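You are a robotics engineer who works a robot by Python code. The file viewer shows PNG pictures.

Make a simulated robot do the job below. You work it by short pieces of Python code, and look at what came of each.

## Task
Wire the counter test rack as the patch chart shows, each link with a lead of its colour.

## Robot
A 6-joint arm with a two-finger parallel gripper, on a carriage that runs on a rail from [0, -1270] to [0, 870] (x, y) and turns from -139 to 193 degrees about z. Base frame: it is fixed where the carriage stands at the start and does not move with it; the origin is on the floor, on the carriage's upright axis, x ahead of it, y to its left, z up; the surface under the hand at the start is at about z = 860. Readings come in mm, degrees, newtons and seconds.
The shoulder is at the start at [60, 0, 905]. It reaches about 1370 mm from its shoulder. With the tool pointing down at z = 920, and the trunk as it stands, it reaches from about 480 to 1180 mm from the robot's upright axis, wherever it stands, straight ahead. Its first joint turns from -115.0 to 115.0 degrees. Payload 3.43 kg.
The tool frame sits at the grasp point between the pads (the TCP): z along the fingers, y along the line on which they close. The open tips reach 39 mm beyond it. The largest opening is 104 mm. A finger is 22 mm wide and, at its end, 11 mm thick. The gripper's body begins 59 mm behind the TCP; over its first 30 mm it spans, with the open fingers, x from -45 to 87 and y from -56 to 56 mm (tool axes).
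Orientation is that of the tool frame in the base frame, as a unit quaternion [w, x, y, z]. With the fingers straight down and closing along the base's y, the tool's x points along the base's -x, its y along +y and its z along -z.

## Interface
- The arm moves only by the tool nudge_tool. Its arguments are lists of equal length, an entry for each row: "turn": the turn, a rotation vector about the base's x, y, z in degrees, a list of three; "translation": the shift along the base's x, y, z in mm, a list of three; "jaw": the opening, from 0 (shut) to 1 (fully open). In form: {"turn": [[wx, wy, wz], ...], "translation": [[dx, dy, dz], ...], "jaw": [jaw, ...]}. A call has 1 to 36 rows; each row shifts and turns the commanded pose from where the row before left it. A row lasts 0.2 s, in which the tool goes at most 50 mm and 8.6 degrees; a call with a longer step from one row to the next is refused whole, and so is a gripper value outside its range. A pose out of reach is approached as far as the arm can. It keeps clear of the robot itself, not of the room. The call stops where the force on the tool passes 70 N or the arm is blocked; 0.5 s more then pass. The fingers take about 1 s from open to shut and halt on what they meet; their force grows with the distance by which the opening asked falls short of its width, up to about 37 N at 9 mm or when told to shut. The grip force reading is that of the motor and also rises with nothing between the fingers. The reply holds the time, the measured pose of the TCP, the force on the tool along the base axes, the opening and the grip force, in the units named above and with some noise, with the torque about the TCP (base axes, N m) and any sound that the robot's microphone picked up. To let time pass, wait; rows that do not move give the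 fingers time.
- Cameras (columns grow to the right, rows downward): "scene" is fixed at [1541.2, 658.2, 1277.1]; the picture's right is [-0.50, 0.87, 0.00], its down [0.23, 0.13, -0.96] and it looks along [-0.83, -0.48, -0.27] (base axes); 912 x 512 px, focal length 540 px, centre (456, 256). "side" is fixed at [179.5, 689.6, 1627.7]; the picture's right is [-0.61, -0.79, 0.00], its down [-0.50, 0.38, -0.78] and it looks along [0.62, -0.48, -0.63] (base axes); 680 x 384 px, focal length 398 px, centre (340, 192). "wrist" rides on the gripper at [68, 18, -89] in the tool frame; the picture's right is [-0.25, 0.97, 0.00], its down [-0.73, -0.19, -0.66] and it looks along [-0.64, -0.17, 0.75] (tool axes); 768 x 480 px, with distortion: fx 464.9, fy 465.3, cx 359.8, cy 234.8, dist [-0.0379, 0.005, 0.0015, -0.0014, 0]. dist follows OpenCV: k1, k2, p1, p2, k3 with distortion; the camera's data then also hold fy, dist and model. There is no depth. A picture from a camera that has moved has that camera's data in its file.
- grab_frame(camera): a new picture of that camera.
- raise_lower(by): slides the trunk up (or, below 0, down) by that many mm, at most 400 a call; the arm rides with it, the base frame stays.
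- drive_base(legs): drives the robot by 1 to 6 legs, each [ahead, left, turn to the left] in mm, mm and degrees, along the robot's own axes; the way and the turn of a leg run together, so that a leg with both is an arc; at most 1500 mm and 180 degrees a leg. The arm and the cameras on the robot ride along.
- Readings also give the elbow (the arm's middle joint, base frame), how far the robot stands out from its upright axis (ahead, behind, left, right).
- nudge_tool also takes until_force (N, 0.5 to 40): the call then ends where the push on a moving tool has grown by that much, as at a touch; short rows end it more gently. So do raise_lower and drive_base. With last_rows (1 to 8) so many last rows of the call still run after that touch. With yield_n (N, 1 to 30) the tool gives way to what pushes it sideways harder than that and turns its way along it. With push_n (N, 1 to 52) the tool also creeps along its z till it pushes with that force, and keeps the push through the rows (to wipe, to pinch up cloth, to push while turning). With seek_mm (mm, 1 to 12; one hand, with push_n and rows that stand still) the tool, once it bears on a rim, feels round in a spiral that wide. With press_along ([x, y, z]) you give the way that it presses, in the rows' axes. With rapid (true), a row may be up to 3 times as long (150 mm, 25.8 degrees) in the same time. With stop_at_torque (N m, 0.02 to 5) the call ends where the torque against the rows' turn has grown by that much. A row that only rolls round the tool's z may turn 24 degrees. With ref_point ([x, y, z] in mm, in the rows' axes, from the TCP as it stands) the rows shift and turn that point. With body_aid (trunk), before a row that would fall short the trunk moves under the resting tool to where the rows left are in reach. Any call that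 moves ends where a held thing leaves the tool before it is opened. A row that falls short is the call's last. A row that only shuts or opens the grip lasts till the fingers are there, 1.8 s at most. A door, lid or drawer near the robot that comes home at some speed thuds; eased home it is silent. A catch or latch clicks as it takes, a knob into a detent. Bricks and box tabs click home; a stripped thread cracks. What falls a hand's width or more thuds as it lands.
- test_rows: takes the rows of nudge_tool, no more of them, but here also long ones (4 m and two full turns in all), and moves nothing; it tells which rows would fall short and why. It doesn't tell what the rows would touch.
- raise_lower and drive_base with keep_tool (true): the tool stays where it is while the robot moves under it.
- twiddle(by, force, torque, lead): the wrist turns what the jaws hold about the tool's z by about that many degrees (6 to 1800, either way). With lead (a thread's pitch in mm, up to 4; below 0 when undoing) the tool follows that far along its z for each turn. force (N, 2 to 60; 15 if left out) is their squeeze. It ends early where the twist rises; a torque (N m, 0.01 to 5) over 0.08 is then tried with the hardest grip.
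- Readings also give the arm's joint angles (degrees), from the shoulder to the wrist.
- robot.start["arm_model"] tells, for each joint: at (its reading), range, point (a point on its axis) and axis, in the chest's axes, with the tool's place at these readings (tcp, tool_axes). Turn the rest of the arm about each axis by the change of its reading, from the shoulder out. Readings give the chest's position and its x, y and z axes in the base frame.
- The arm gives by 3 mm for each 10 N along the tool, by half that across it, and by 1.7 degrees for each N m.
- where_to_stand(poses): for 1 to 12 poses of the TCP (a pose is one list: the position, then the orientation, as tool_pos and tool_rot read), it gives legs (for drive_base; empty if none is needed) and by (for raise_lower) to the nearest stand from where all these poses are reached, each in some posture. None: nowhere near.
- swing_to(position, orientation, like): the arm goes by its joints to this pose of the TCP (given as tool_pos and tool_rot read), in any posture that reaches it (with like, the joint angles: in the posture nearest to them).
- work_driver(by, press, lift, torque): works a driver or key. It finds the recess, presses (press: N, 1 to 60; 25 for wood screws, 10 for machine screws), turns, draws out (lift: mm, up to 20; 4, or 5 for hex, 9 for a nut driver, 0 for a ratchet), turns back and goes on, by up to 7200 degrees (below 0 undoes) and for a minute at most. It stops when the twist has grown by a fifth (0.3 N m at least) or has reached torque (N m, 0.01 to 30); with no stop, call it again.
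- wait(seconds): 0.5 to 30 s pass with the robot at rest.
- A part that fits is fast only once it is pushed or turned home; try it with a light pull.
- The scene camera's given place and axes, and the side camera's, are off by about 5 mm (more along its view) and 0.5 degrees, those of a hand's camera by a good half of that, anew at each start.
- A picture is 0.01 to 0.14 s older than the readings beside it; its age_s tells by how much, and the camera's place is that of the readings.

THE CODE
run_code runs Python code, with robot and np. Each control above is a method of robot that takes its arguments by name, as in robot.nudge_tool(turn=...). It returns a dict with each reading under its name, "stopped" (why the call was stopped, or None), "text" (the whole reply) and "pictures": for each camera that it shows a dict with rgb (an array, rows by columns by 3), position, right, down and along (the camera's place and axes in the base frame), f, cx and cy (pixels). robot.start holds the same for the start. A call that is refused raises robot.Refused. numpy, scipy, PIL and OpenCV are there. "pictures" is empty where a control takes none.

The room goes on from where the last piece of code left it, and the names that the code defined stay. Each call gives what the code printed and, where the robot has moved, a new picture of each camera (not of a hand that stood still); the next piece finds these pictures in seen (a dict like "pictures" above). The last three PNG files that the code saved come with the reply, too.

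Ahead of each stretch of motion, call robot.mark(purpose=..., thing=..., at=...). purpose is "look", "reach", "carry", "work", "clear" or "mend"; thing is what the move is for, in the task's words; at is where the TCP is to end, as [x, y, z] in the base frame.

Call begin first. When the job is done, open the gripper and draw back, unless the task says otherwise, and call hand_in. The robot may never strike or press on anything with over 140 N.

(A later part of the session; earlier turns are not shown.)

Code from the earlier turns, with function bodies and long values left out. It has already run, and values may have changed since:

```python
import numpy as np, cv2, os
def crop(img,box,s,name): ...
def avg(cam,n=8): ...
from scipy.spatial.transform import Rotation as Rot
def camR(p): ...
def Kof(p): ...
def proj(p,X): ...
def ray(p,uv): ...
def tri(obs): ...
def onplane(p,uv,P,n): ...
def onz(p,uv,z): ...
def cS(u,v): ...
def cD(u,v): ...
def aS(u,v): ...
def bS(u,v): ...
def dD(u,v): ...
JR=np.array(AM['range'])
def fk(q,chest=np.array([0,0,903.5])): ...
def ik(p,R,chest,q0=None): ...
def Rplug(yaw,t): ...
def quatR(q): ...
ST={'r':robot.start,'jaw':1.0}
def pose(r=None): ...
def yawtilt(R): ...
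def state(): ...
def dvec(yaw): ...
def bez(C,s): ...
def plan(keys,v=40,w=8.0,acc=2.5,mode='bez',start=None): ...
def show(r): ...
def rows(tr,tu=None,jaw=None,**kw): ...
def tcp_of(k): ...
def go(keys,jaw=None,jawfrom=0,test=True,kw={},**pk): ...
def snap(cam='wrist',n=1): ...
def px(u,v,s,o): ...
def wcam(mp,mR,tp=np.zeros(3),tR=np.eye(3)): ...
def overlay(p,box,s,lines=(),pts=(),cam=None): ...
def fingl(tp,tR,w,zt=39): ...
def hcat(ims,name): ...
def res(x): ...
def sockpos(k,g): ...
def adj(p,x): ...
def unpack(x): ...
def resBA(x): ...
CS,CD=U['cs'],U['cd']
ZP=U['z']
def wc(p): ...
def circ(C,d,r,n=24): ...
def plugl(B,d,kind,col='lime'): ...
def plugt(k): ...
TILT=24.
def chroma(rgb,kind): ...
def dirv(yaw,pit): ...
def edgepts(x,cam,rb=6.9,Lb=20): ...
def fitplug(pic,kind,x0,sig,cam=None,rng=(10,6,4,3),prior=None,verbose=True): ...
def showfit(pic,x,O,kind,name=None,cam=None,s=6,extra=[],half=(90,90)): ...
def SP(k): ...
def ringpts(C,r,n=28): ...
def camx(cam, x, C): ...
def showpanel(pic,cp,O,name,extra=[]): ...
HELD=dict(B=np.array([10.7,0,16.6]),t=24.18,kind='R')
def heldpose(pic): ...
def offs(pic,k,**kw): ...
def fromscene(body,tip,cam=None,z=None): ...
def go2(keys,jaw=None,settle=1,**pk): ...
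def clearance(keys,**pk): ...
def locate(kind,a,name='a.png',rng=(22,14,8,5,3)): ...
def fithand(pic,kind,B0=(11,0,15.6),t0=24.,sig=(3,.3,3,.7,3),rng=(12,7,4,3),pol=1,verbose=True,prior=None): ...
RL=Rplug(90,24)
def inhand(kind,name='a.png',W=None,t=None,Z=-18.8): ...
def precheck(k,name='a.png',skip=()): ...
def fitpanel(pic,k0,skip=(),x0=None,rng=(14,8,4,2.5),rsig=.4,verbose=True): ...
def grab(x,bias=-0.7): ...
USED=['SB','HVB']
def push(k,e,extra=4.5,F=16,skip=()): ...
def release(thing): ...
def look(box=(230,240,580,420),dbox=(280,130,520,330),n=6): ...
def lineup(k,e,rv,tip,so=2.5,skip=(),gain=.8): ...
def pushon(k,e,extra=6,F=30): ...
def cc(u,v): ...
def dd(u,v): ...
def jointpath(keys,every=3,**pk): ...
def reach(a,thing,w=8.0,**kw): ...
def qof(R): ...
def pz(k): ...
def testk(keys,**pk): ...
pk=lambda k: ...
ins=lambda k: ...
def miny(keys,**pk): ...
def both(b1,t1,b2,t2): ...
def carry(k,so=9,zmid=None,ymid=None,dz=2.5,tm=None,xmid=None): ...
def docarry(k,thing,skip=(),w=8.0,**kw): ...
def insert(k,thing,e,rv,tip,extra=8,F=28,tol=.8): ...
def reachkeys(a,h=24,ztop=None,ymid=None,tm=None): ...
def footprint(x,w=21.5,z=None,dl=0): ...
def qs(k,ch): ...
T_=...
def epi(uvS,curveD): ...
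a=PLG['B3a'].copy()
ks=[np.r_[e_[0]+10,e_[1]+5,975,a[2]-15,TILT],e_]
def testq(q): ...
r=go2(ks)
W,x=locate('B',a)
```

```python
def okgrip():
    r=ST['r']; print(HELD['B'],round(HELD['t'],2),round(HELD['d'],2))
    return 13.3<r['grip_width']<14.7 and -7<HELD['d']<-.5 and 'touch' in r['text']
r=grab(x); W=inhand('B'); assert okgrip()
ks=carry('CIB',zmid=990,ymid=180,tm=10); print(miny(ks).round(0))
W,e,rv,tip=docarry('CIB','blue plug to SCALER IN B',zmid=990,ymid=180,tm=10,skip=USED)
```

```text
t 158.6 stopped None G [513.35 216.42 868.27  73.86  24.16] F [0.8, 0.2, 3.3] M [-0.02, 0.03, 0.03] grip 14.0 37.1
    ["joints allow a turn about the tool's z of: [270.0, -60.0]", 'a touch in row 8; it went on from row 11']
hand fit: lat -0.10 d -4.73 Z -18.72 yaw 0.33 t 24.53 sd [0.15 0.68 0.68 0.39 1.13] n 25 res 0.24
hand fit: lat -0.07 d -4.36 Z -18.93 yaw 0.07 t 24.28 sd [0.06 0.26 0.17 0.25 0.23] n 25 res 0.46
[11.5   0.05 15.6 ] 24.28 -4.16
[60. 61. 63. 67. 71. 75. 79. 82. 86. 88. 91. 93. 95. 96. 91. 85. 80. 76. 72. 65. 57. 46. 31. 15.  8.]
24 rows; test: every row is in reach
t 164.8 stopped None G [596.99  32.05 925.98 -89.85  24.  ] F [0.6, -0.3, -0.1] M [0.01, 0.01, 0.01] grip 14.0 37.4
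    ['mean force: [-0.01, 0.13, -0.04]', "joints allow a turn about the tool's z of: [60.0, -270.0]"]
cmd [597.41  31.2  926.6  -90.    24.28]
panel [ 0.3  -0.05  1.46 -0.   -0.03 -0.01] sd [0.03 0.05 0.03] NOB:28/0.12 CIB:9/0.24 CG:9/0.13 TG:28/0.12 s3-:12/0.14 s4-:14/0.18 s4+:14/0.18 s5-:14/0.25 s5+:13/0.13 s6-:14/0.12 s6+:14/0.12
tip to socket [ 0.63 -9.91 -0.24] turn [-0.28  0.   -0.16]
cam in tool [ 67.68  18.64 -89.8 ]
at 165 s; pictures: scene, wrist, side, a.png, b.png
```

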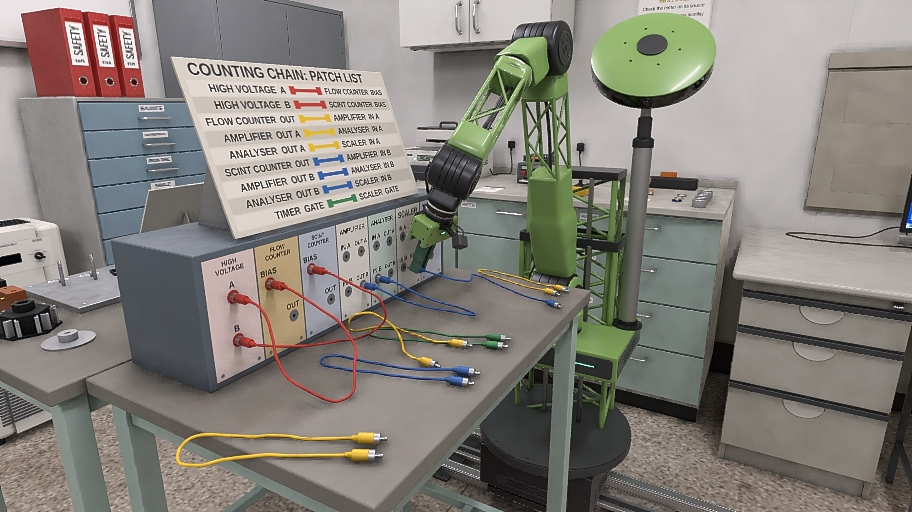

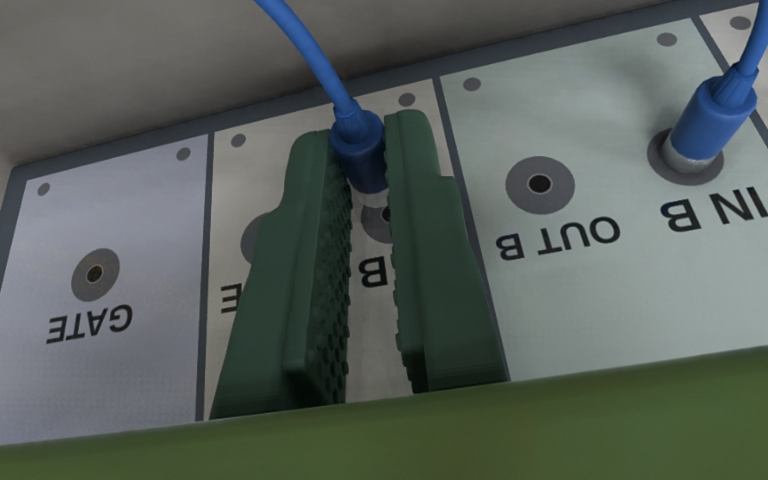

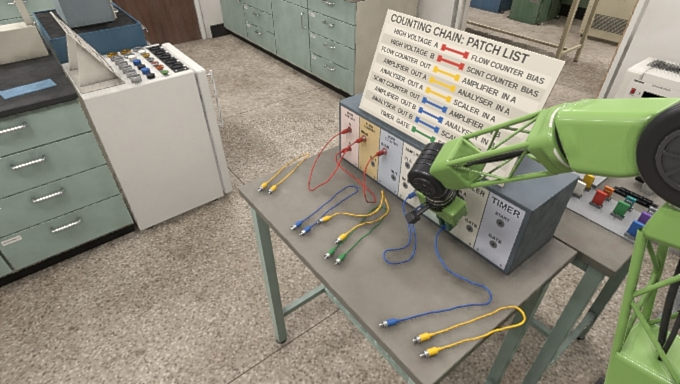

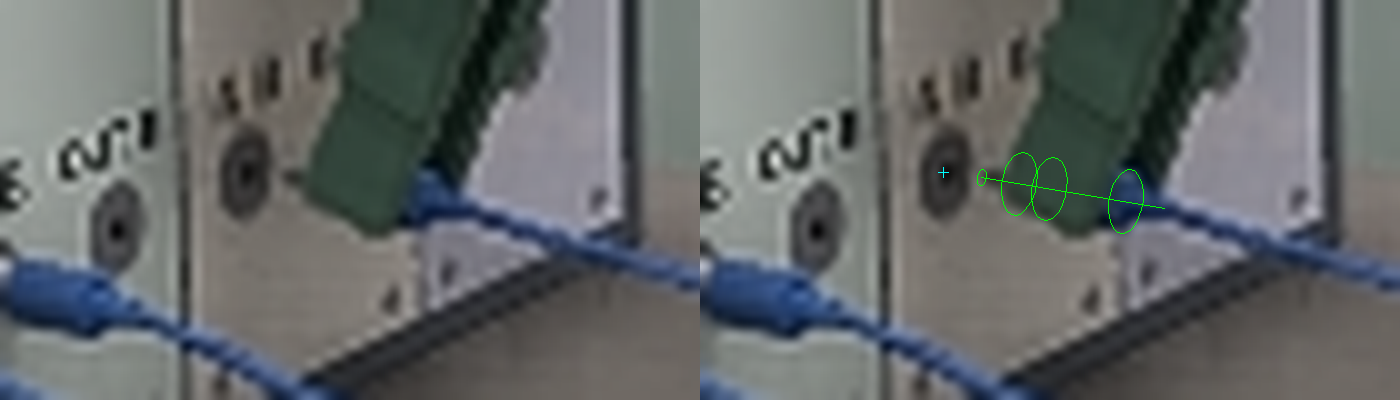

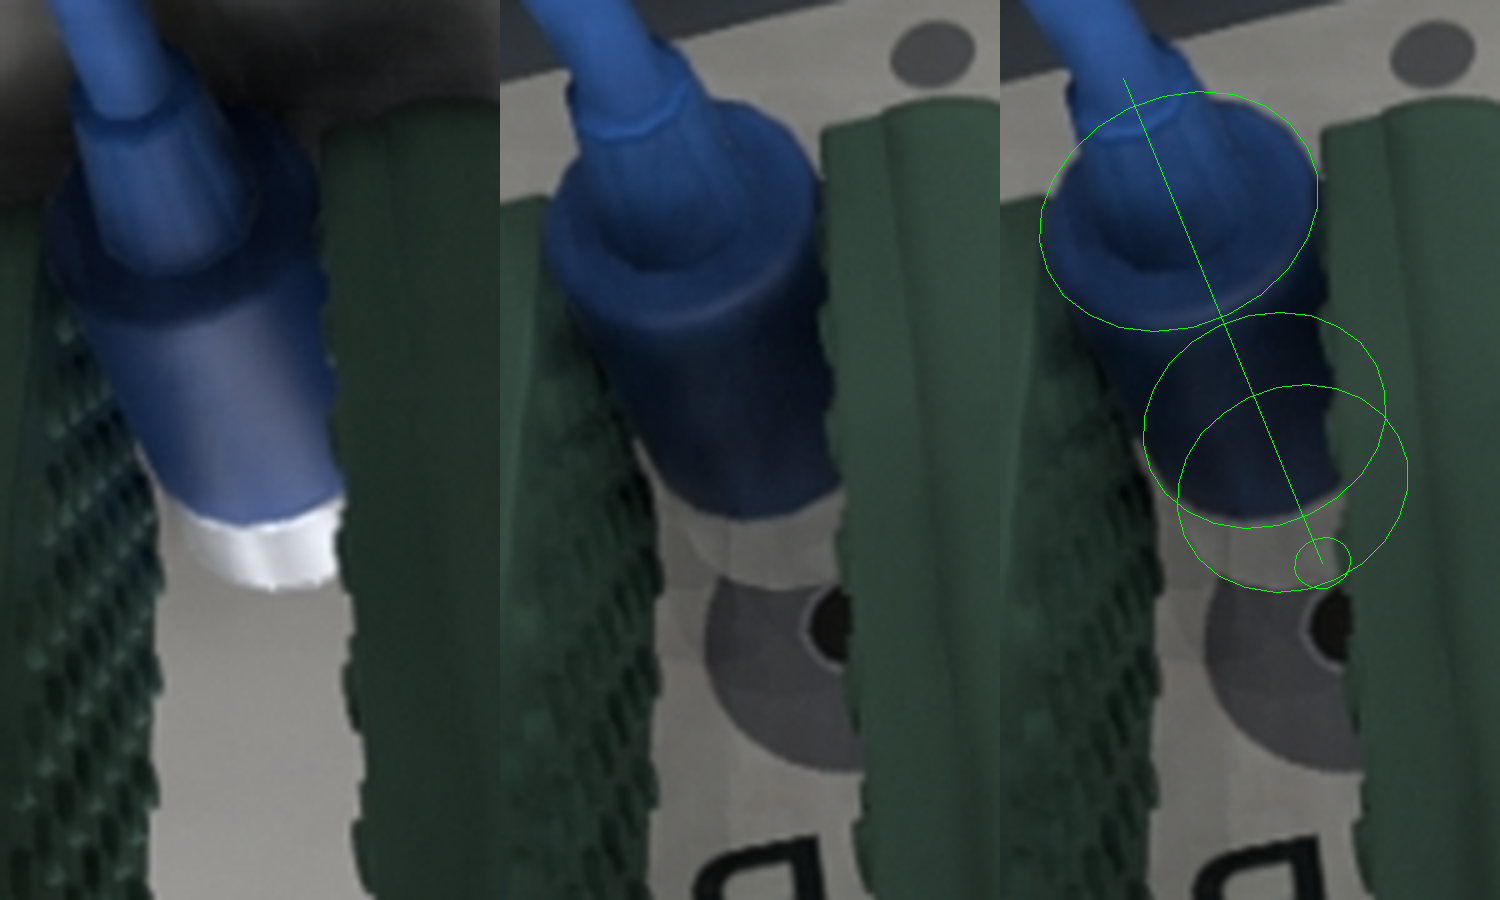

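```python
W,e,rv,tip=insert('CIB','blue plug into SCALER IN B',e,rv,tip,extra=4.5,F=26)
def look(box=(230,240,580,420),dbox=(300,170,540,370),n=6):
    S=snap('scene',n); D=snap('side',n); overlay(S,box,4).save('c.png'); overlay(D,dbox,5).save('d.png'); return S,D
def dd(u,v): return px(u,v,5,(300,170))
S,D=look()
```

```text
t 167.6 stopped None G [598.06  13.51 927.51 -90.05  23.49] F [-3.6, 14.3, 2.8] M [0.24, 0.11, -0.09] grip 13.8 36.7
    ["joints allow a turn about the tool's z of: [60.0, -270.0]", 'heard: snap']
panel [ 0.55  1.17  3.24  0.01 -0.   -0.1 ] sd [0.03 0.06 0.04] NOB:28/0.10 CG:22/0.13 TG:28/0.11 s4-:14/0.19 s5-:14/0.13 s5+:14/0.14 s6-:8/0.13 s6+:14/0.13
tip to socket [-0.07  9.85  0.35] turn [-0.77  0.   -0.05]
overshoot 4.649400753153039
at 168 s; pictures: scene, wrist, side, b.png, c.png, d.png
```

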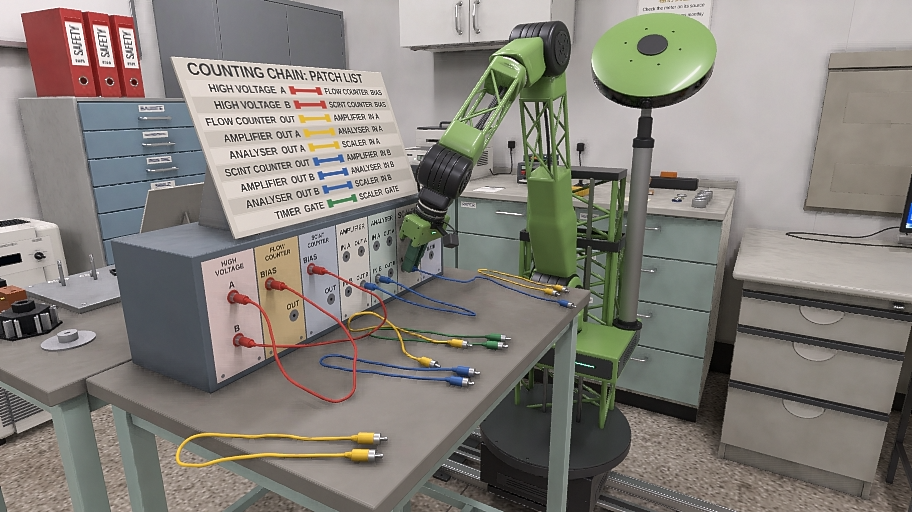

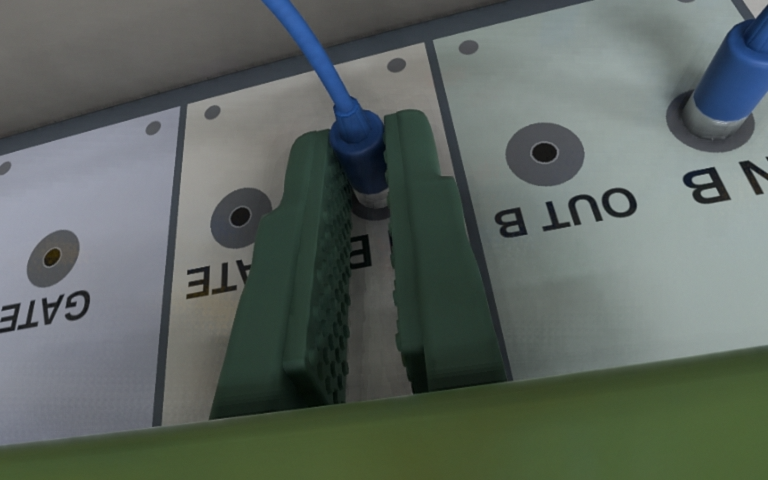

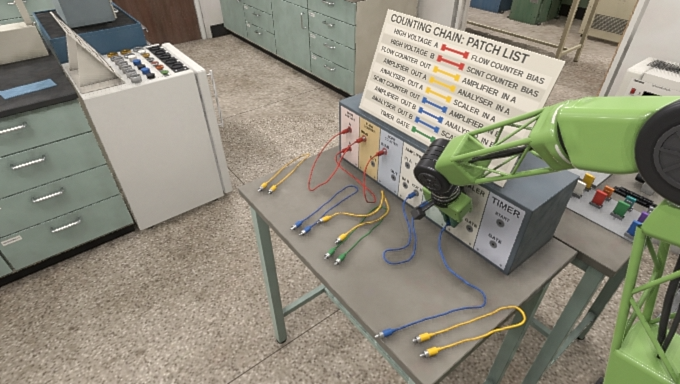

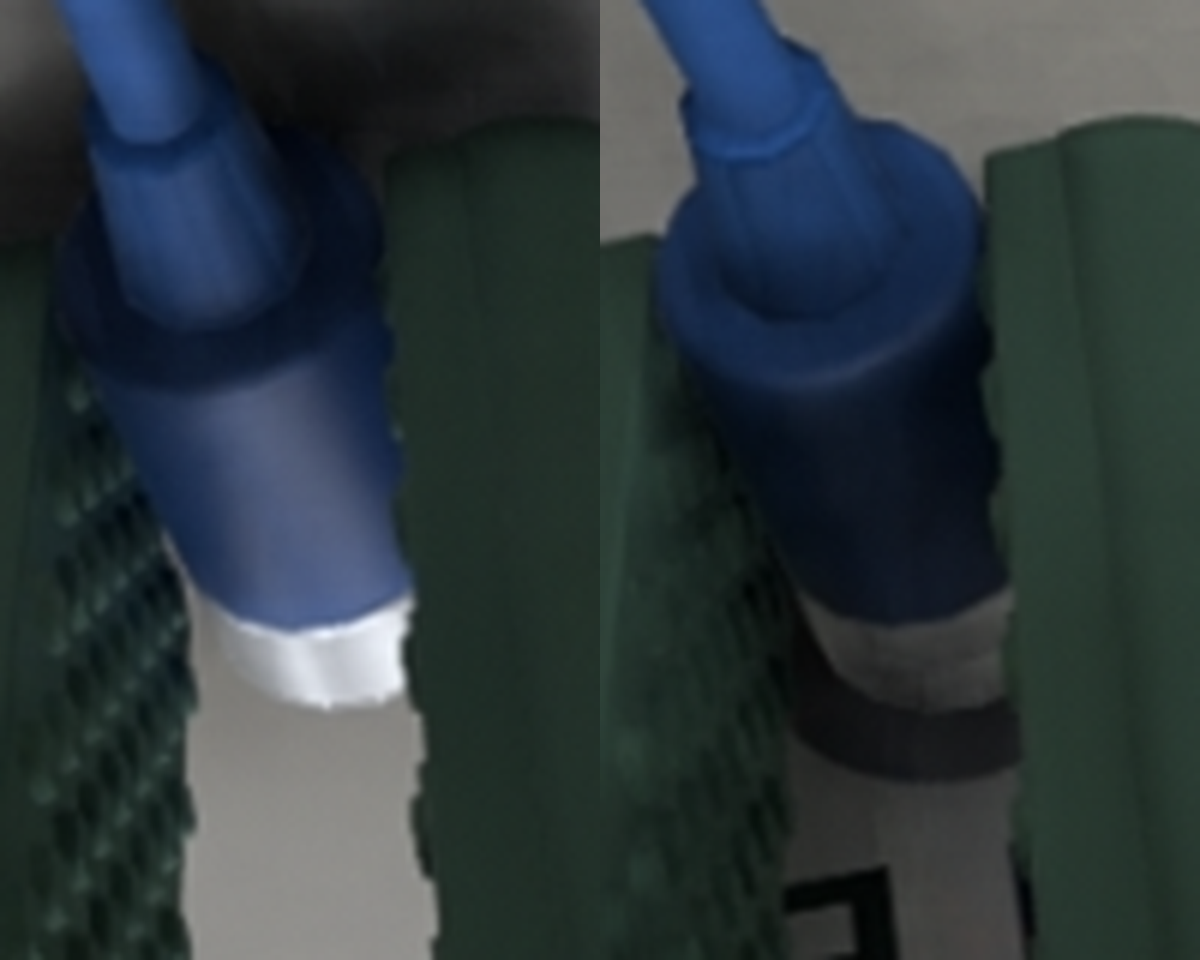

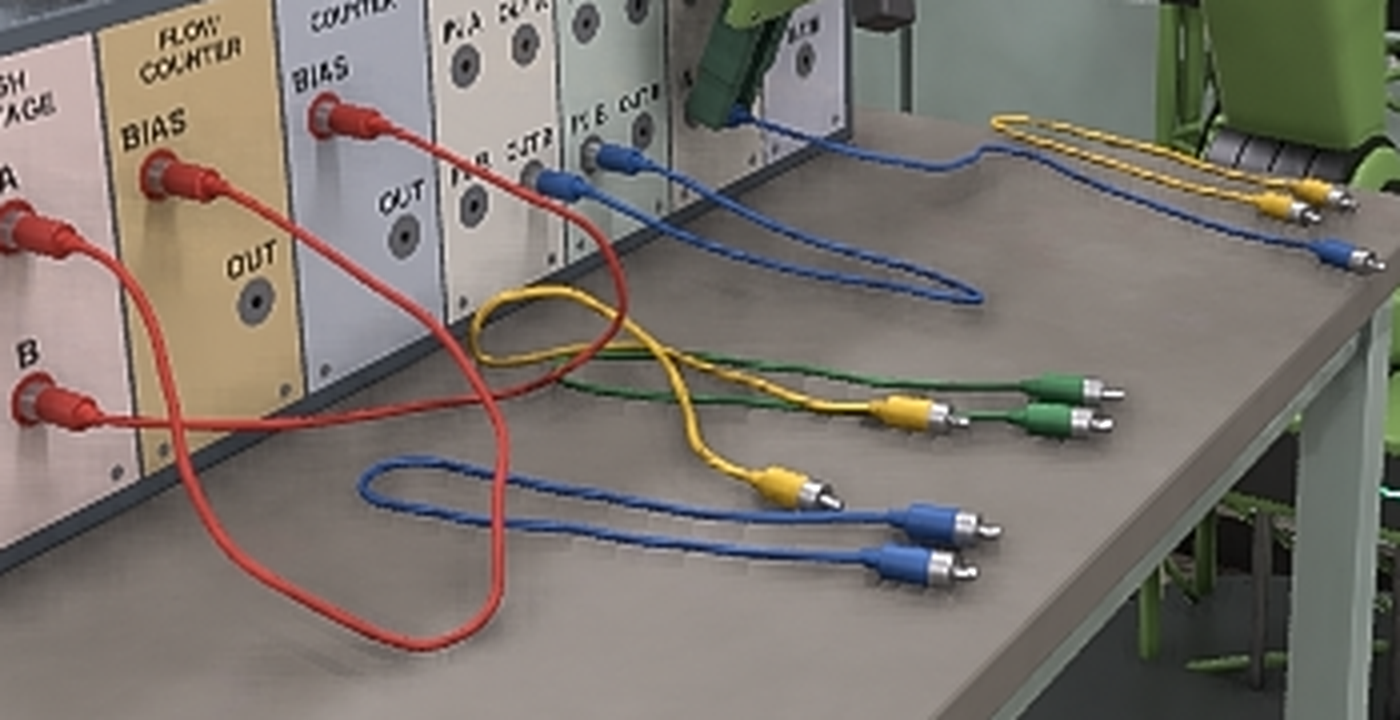

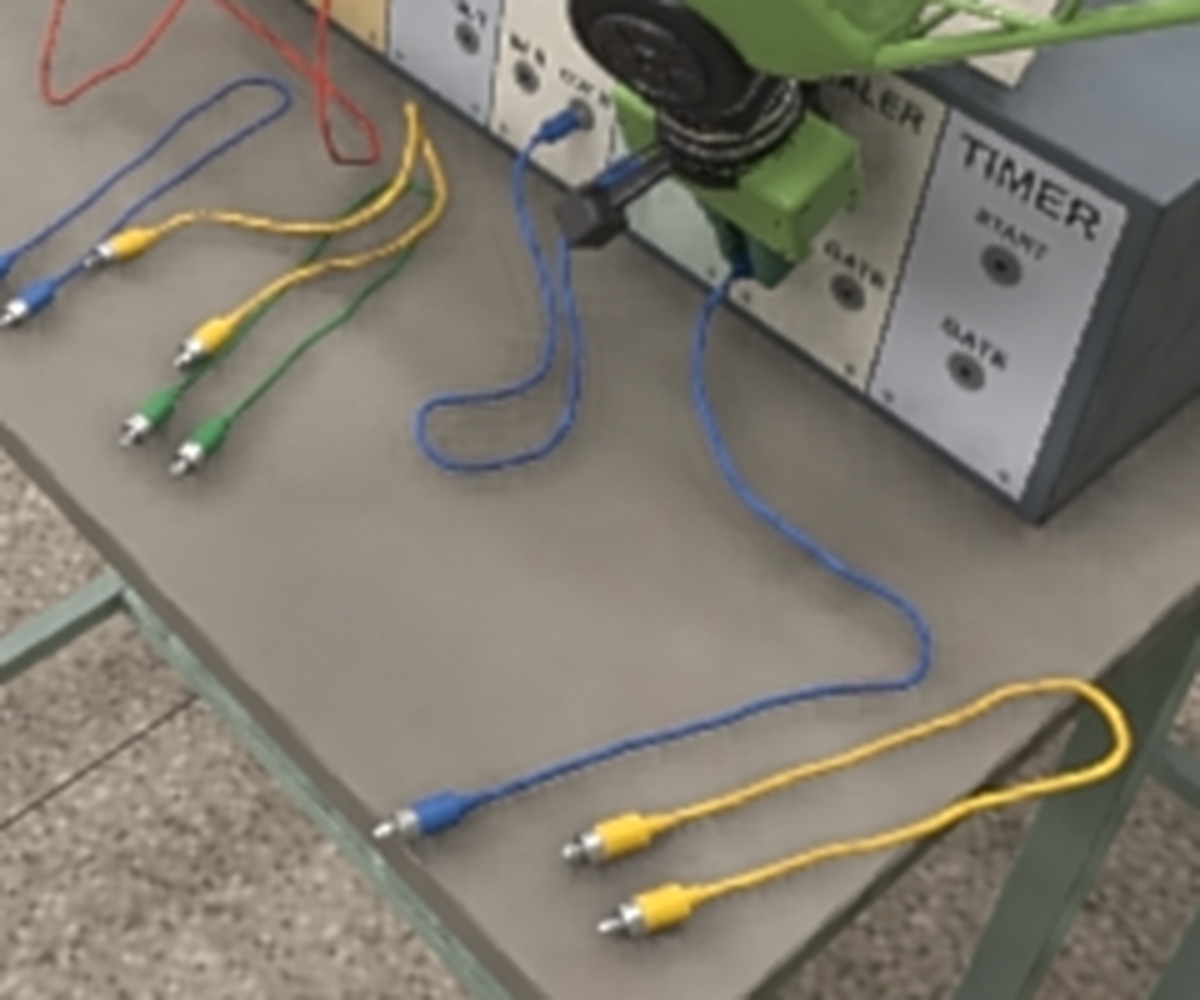

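```python
USED.append('CIB')
a=both((1334,253),(1386,267),(441,812),(375,834)); print(a)
ks=reachkeys(a,ztop=960,tm=14,ymid=230); jointpath(ks); print(testk(ks,w=8.4))
k2=[k.copy() for k in ks]; k2[-1][:3]=[a[0]+4,a[1]+15,ZP]; print(testk(k2,w=8.4))
print(onz(CD,dd(375,845),859),onz(CD,dd(530,995),859),onz(CD,dd(125,560),859))
```

```text
[488.   310.45  78.1 ] [485.7  312.51  71.59] z 865.2 [0.4, 0.4]
[486.85 311.48  73.87]
0 [598.  14. 928.] -90.0 [  6.   9. 120. -30.  52. 103.] 0.0 wrist [ 597.   95. 1142.]
3 [593.  60. 964.] -80.0 [  2.   6. 119. -26.  53.  93.] 0.0 wrist [ 579.  133. 1181.]
6 [579. 112. 972.] -56.0 [ -2.   2. 121. -22.  48.  72.] 0.0 wrist [ 542.  166. 1193.]
9 [563. 153. 972.] -32.0 [ -5.   0. 124. -16.  42.  48.] 0.0 wrist [ 512.  185. 1194.]
12 [547. 188. 969.] -9.0 [ -6.  -2. 126.  -7.  38.  20.] 0.0 wrist [ 487.  197. 1191.]
15 [530. 220. 962.] 15.0 [ -8.  -3. 129.   4.  36. -10.] 0.0 wrist [ 470.  204. 1184.]
18 [512. 252. 952.] 39.0 [ -9.  -3. 130.  16.  36. -42.] 0.0 wrist [ 459.  210. 1172.]
21 [494. 284. 932.] 62.0 [-10.  -2. 133.  28.  39. -73.] 0.0 wrist [ 458.  217. 1149.]
24 [485. 307. 890.] 74.0 [-11.   2. 136.  37.  37. -92.] 0.0 wrist [ 462.  226. 1104.]
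every row is in reach
would fall short: row 24 (row 24: the arm would meet the robot's body; short by 7.0 mm and 0.0 degrees; the last pose is in reach with the trunk moved by 600.0 mm; with body_aid the robot looks for a place from which the rows are in reach)
[497.59 351.39 859.  ] [410.58 346.6  859.  ] [685.09 345.55 859.  ]
at 168 s; pictures: scene, wrist, side
```

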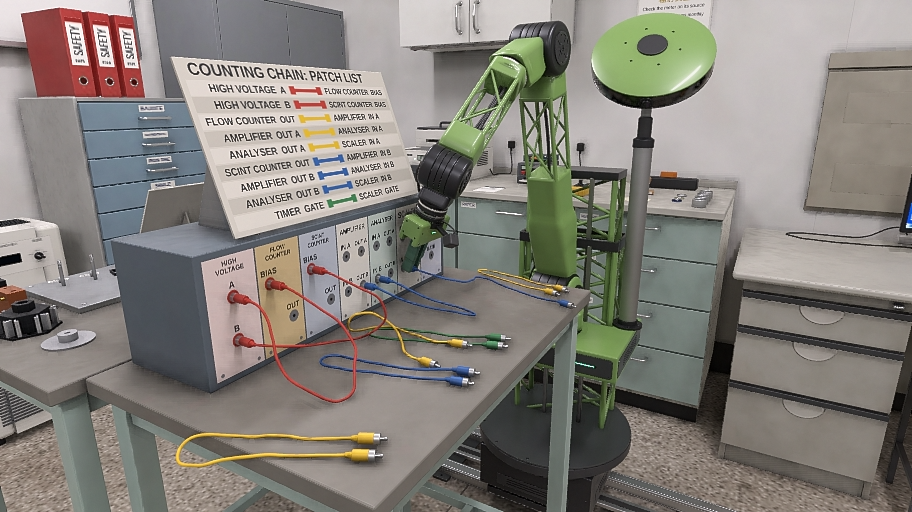

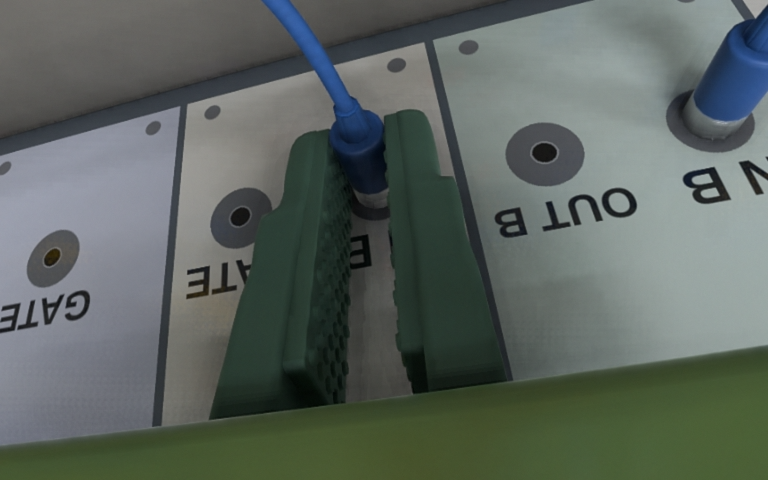

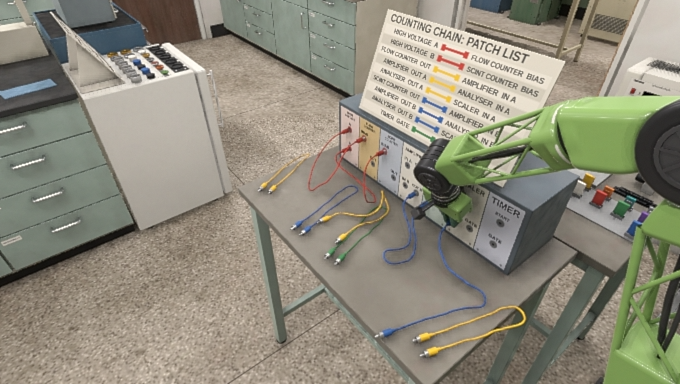

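```python
release('blue plug in SCALER IN B')
r=reach(a,'second plug of the second blue lead',ztop=960,tm=14,ymid=230,w=8.4); print(r['joint angles'])
W,x=locate('B',a)
```

```text
t 168.5 stopped None G [598.22  13.6  925.57 -89.66  24.16] F [0.3, -1.1, 0.3] M [0.02, -0.01, 0.01] grip 21.5 0.2
    ["joints allow a turn about the tool's z of: [60.0, -270.0]"]
23 rows; test: every row is in reach
t 173.8 stopped None G [487.06 306.88 890.69  73.92  23.77] F [0.8, -0.8, 0.0] M [0.0, 0.02, 0.04] grip 21.5 0.0
    ["joints allow a turn about the tool's z of: [260.0, -80.0]"]
cmd [485.46 306.68 889.85  73.87  24.  ]
[-10.5, 1.6, 0.0, 136.0, 36.8, 36.7, -91.8]
fit [489.32 313.65 867.49  73.09   1.26] sd [0.19 0.4  0.38 0.27 0.34] n 52 of 52 med res 0.22
at 174 s; pictures: scene, wrist, side, a.png
```

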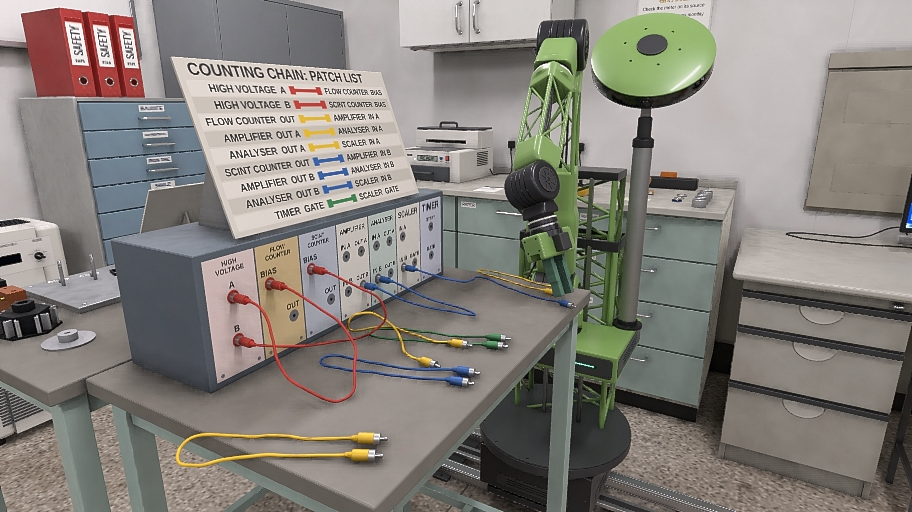

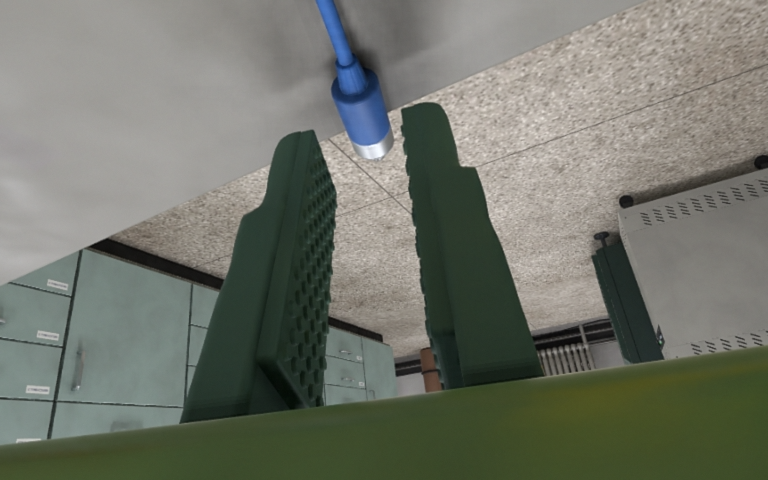

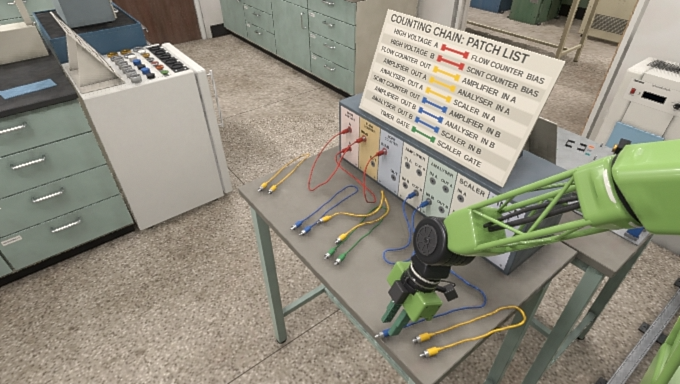

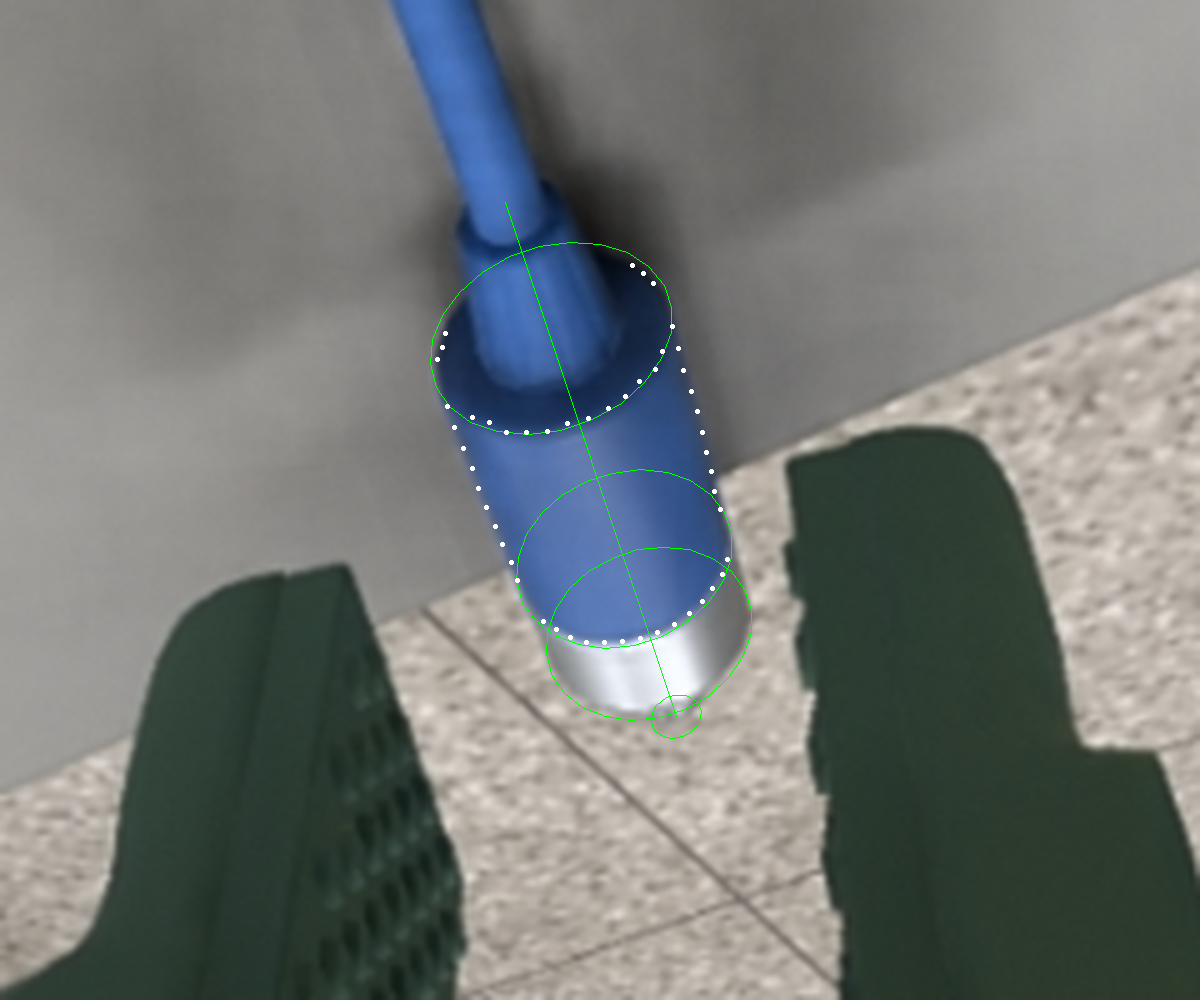

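```python
r=grab(x); W=inhand('B'); assert okgrip()
def carry2(k,zmid=1000,ymid=170,xmid=None,tm=14,so=9,dy1=-25,dx1=10,appr=(55,12)):
    ks=carry(k,so=so,zmid=zmid,ymid=ymid,xmid=xmid,tm=tm); ks[0][1]+=dy1; ks[0][0]+=dx1; ks[2][1]=ks[3][1]+appr[0]; ks[2][2]=ks[3][2]+appr[1]; return ks
def docarry2(k,thing,w=8.0,**kw):
    ks=carry2(k,**kw); print(miny(ks).round(0)); robot.mark(purpose='carry',thing=thing,at=tcp_of(ks[-1])); r=go2(ks,settle=2,w=w); print('cmd',ks[-1])
    assert r is not None
    return precheck(k,skip=USED)
W,e,rv,tip=docarry2('NOB','blue plug to ANALYSER OUT B',zmid=1010,ymid=170,xmid=610,appr=(45,35))
```

```text
t 176.9 stopped None G [488.22 311.96 867.67  72.8   24.18] F [0.3, 0.7, -0.3] M [-0.01, 0.01, -0.02] grip 14.0 36.6
    ["joints allow a turn about the tool's z of: [260.0, -70.0]", 'a touch in row 7; it went on from row 11']
hand fit: lat 0.09 d -1.79 Z -19.87 yaw 0.71 t 25.98 sd [0.19 0.73 0.72 0.46 1.25] n 24 res 0.36
hand fit: lat -0.13 d -2.44 Z -19.06 yaw 0.19 t 24.23 sd [0.06 0.23 0.13 0.28 0.2 ] n 24 res 0.47
[ 9.79  0.05 16.5 ] 24.23 -2.24
[156. 155. 149. 142. 136. 132. 129. 126. 123. 121. 119. 117. 115. 113. 104.  95.  87.  81.  74.  66.  56.  44.  30.  16.  10.]
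24 rows; test: every row is in reach
t 182.2 stopped None G [643.83  34.37 927.46 -90.06  24.24] F [-0.1, -0.9, -0.7] M [0.0, -0.06, -0.01] grip 14.0 36.6
    ['mean force: [0.48, 0.1, -0.13]', "joints allow a turn about the tool's z of: [60.0, -270.0]"]
cmd [645.51  33.12 926.72 -90.    24.23]
panel [-0.47  0.82  1.27 -0.   -0.03 -0.03] sd [0.05 0.08 0.06] NOB:7/0.00 CG:28/0.12 TG:13/0.12 s3-:14/0.31 s4+:7/0.26 s5-:14/0.07 s5+:14/0.13 s6+:14/0.12
tip to socket [ 1.25 -9.42 -1.98] turn [0.   0.   0.04]
cam in tool [ 65.5   19.49 -90.1 ]
at 182 s; pictures: scene, wrist, side, a.png, b.png
```

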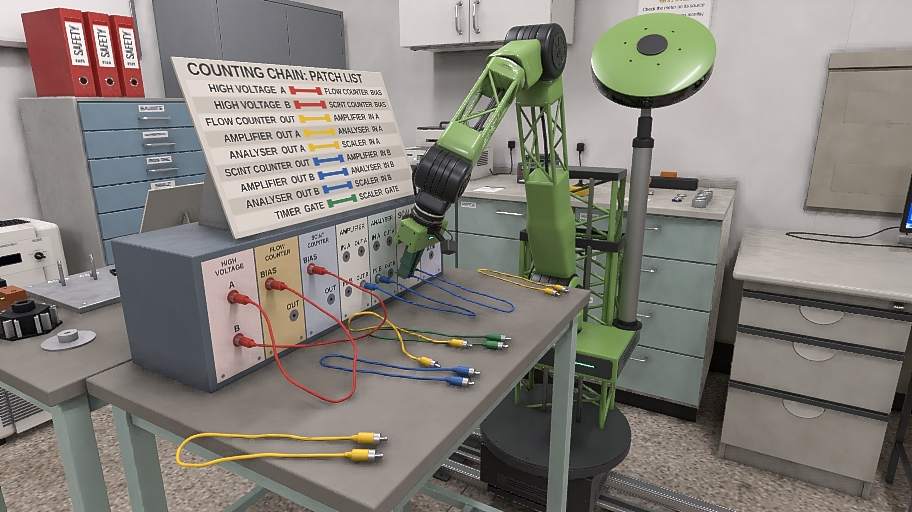

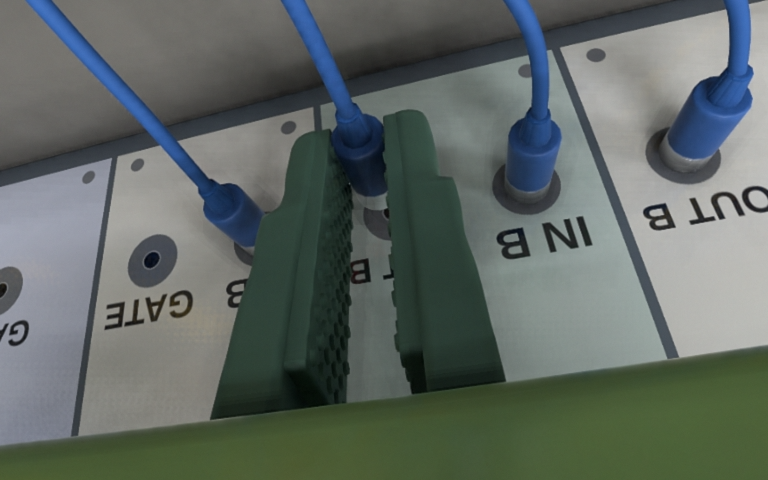

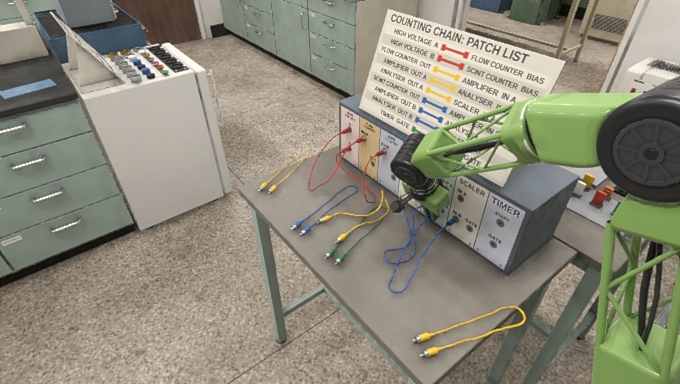

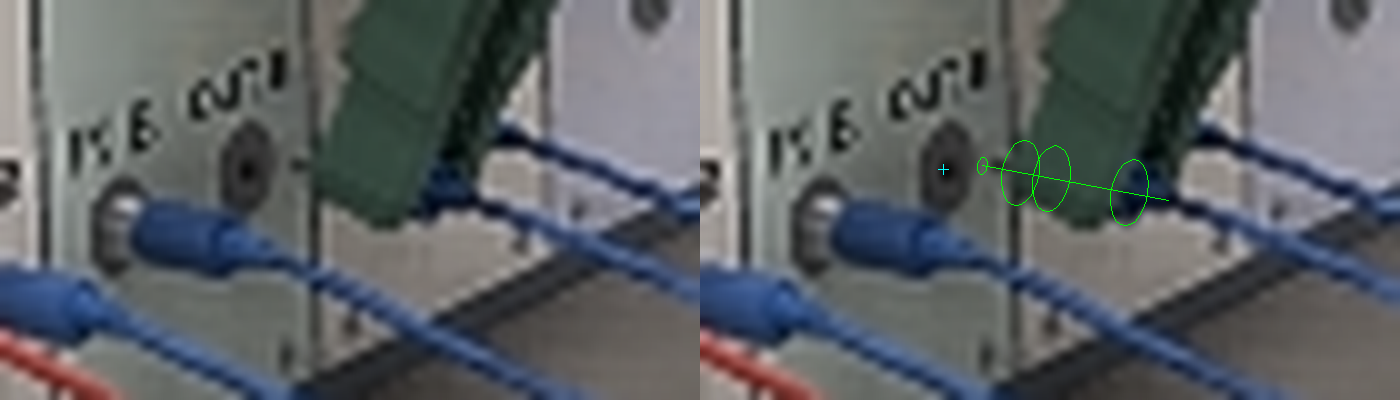

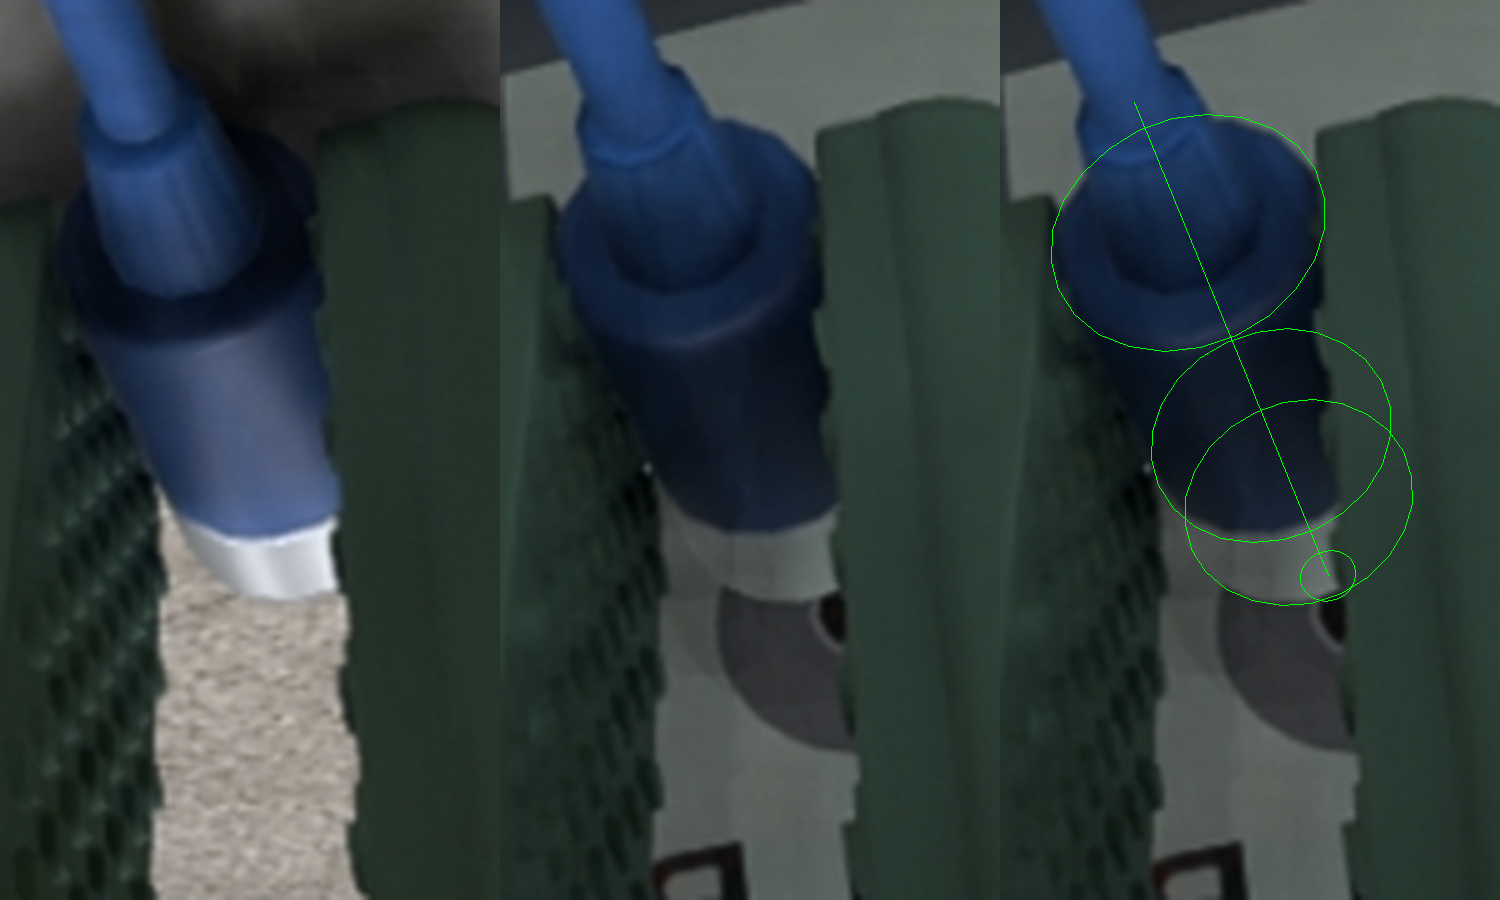

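```python
HELD['B']=HELD['B']+RL.T@np.array([0,.4,-.3]); e,rv,tip=offs(W,'NOB',skip=USED)
W,e,rv,tip=insert('NOB','blue plug into ANALYSER OUT B',e,rv,tip,extra=5,F=26)
def look(box=(230,240,580,420),dbox=(280,150,540,370),n=6):
    S=snap('scene',n); D=snap('side',n); overlay(S,box,4).save('c.png'); overlay(D,dbox,5).save('d.png'); return S,D
def dd(u,v): return px(u,v,5,(280,150))
S,D=look()
```

```text
panel [-0.47  0.82  1.27 -0.   -0.03 -0.03] sd [0.05 0.08 0.06] NOB:7/0.00 CG:28/0.12 TG:13/0.12 s3-:14/0.31 s4+:7/0.26 s5-:14/0.07 s5+:14/0.13 s6+:14/0.12
tip to socket [ 1.25 -9.02 -1.68] turn [0.   0.   0.04]
t 183.1 stopped None G [645.63  29.47 926.56 -90.06  24.24] F [-0.5, -0.8, -0.1] M [0.03, -0.03, -0.01] grip 14.0 36.8
    ['mean force: [0.09, -0.1, -0.73]', "joints allow a turn about the tool's z of: [60.0, -270.0]"]
panel [ 0.49  1.67  1.6   0.03 -0.03 -0.03] sd [0.05 0.08 0.05] NOB:8/0.12 CG:28/0.12 TG:6/0.14 s3-:14/0.24 s4+:8/0.26 s5-:14/0.13 s5+:14/0.14 s6+:14/0.13
tip to socket [ 0.41 -3.27 -0.45] turn [ 0.04 -0.    0.03]
   asked [ 1.   -5.52 -1.35] got [ 0.84 -5.75 -1.23]
t 185.0 stopped None G [645.64  14.33 926.89 -90.14  23.75] F [0.3, 10.7, -1.2] M [0.23, -0.02, 0.0] grip 14.0 36.7
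    ["joints allow a turn about the tool's z of: [70.0, -270.0]", 'heard: snap']
panel [-0.17  0.45  2.3   0.12 -0.11 -0.08] sd [0.09 0.07 0.06] CG:28/0.12 s3-:14/0.18 s4+:8/0.16 s5-:14/0.12 s5+:14/0.18 s6+:14/0.14
tip to socket [-0.21 10.64  0.26] turn [-0.37  0.    0.06]
overshoot 4.364670235671241
at 185 s; pictures: scene, wrist, side, b.png, c.png, d.png
```

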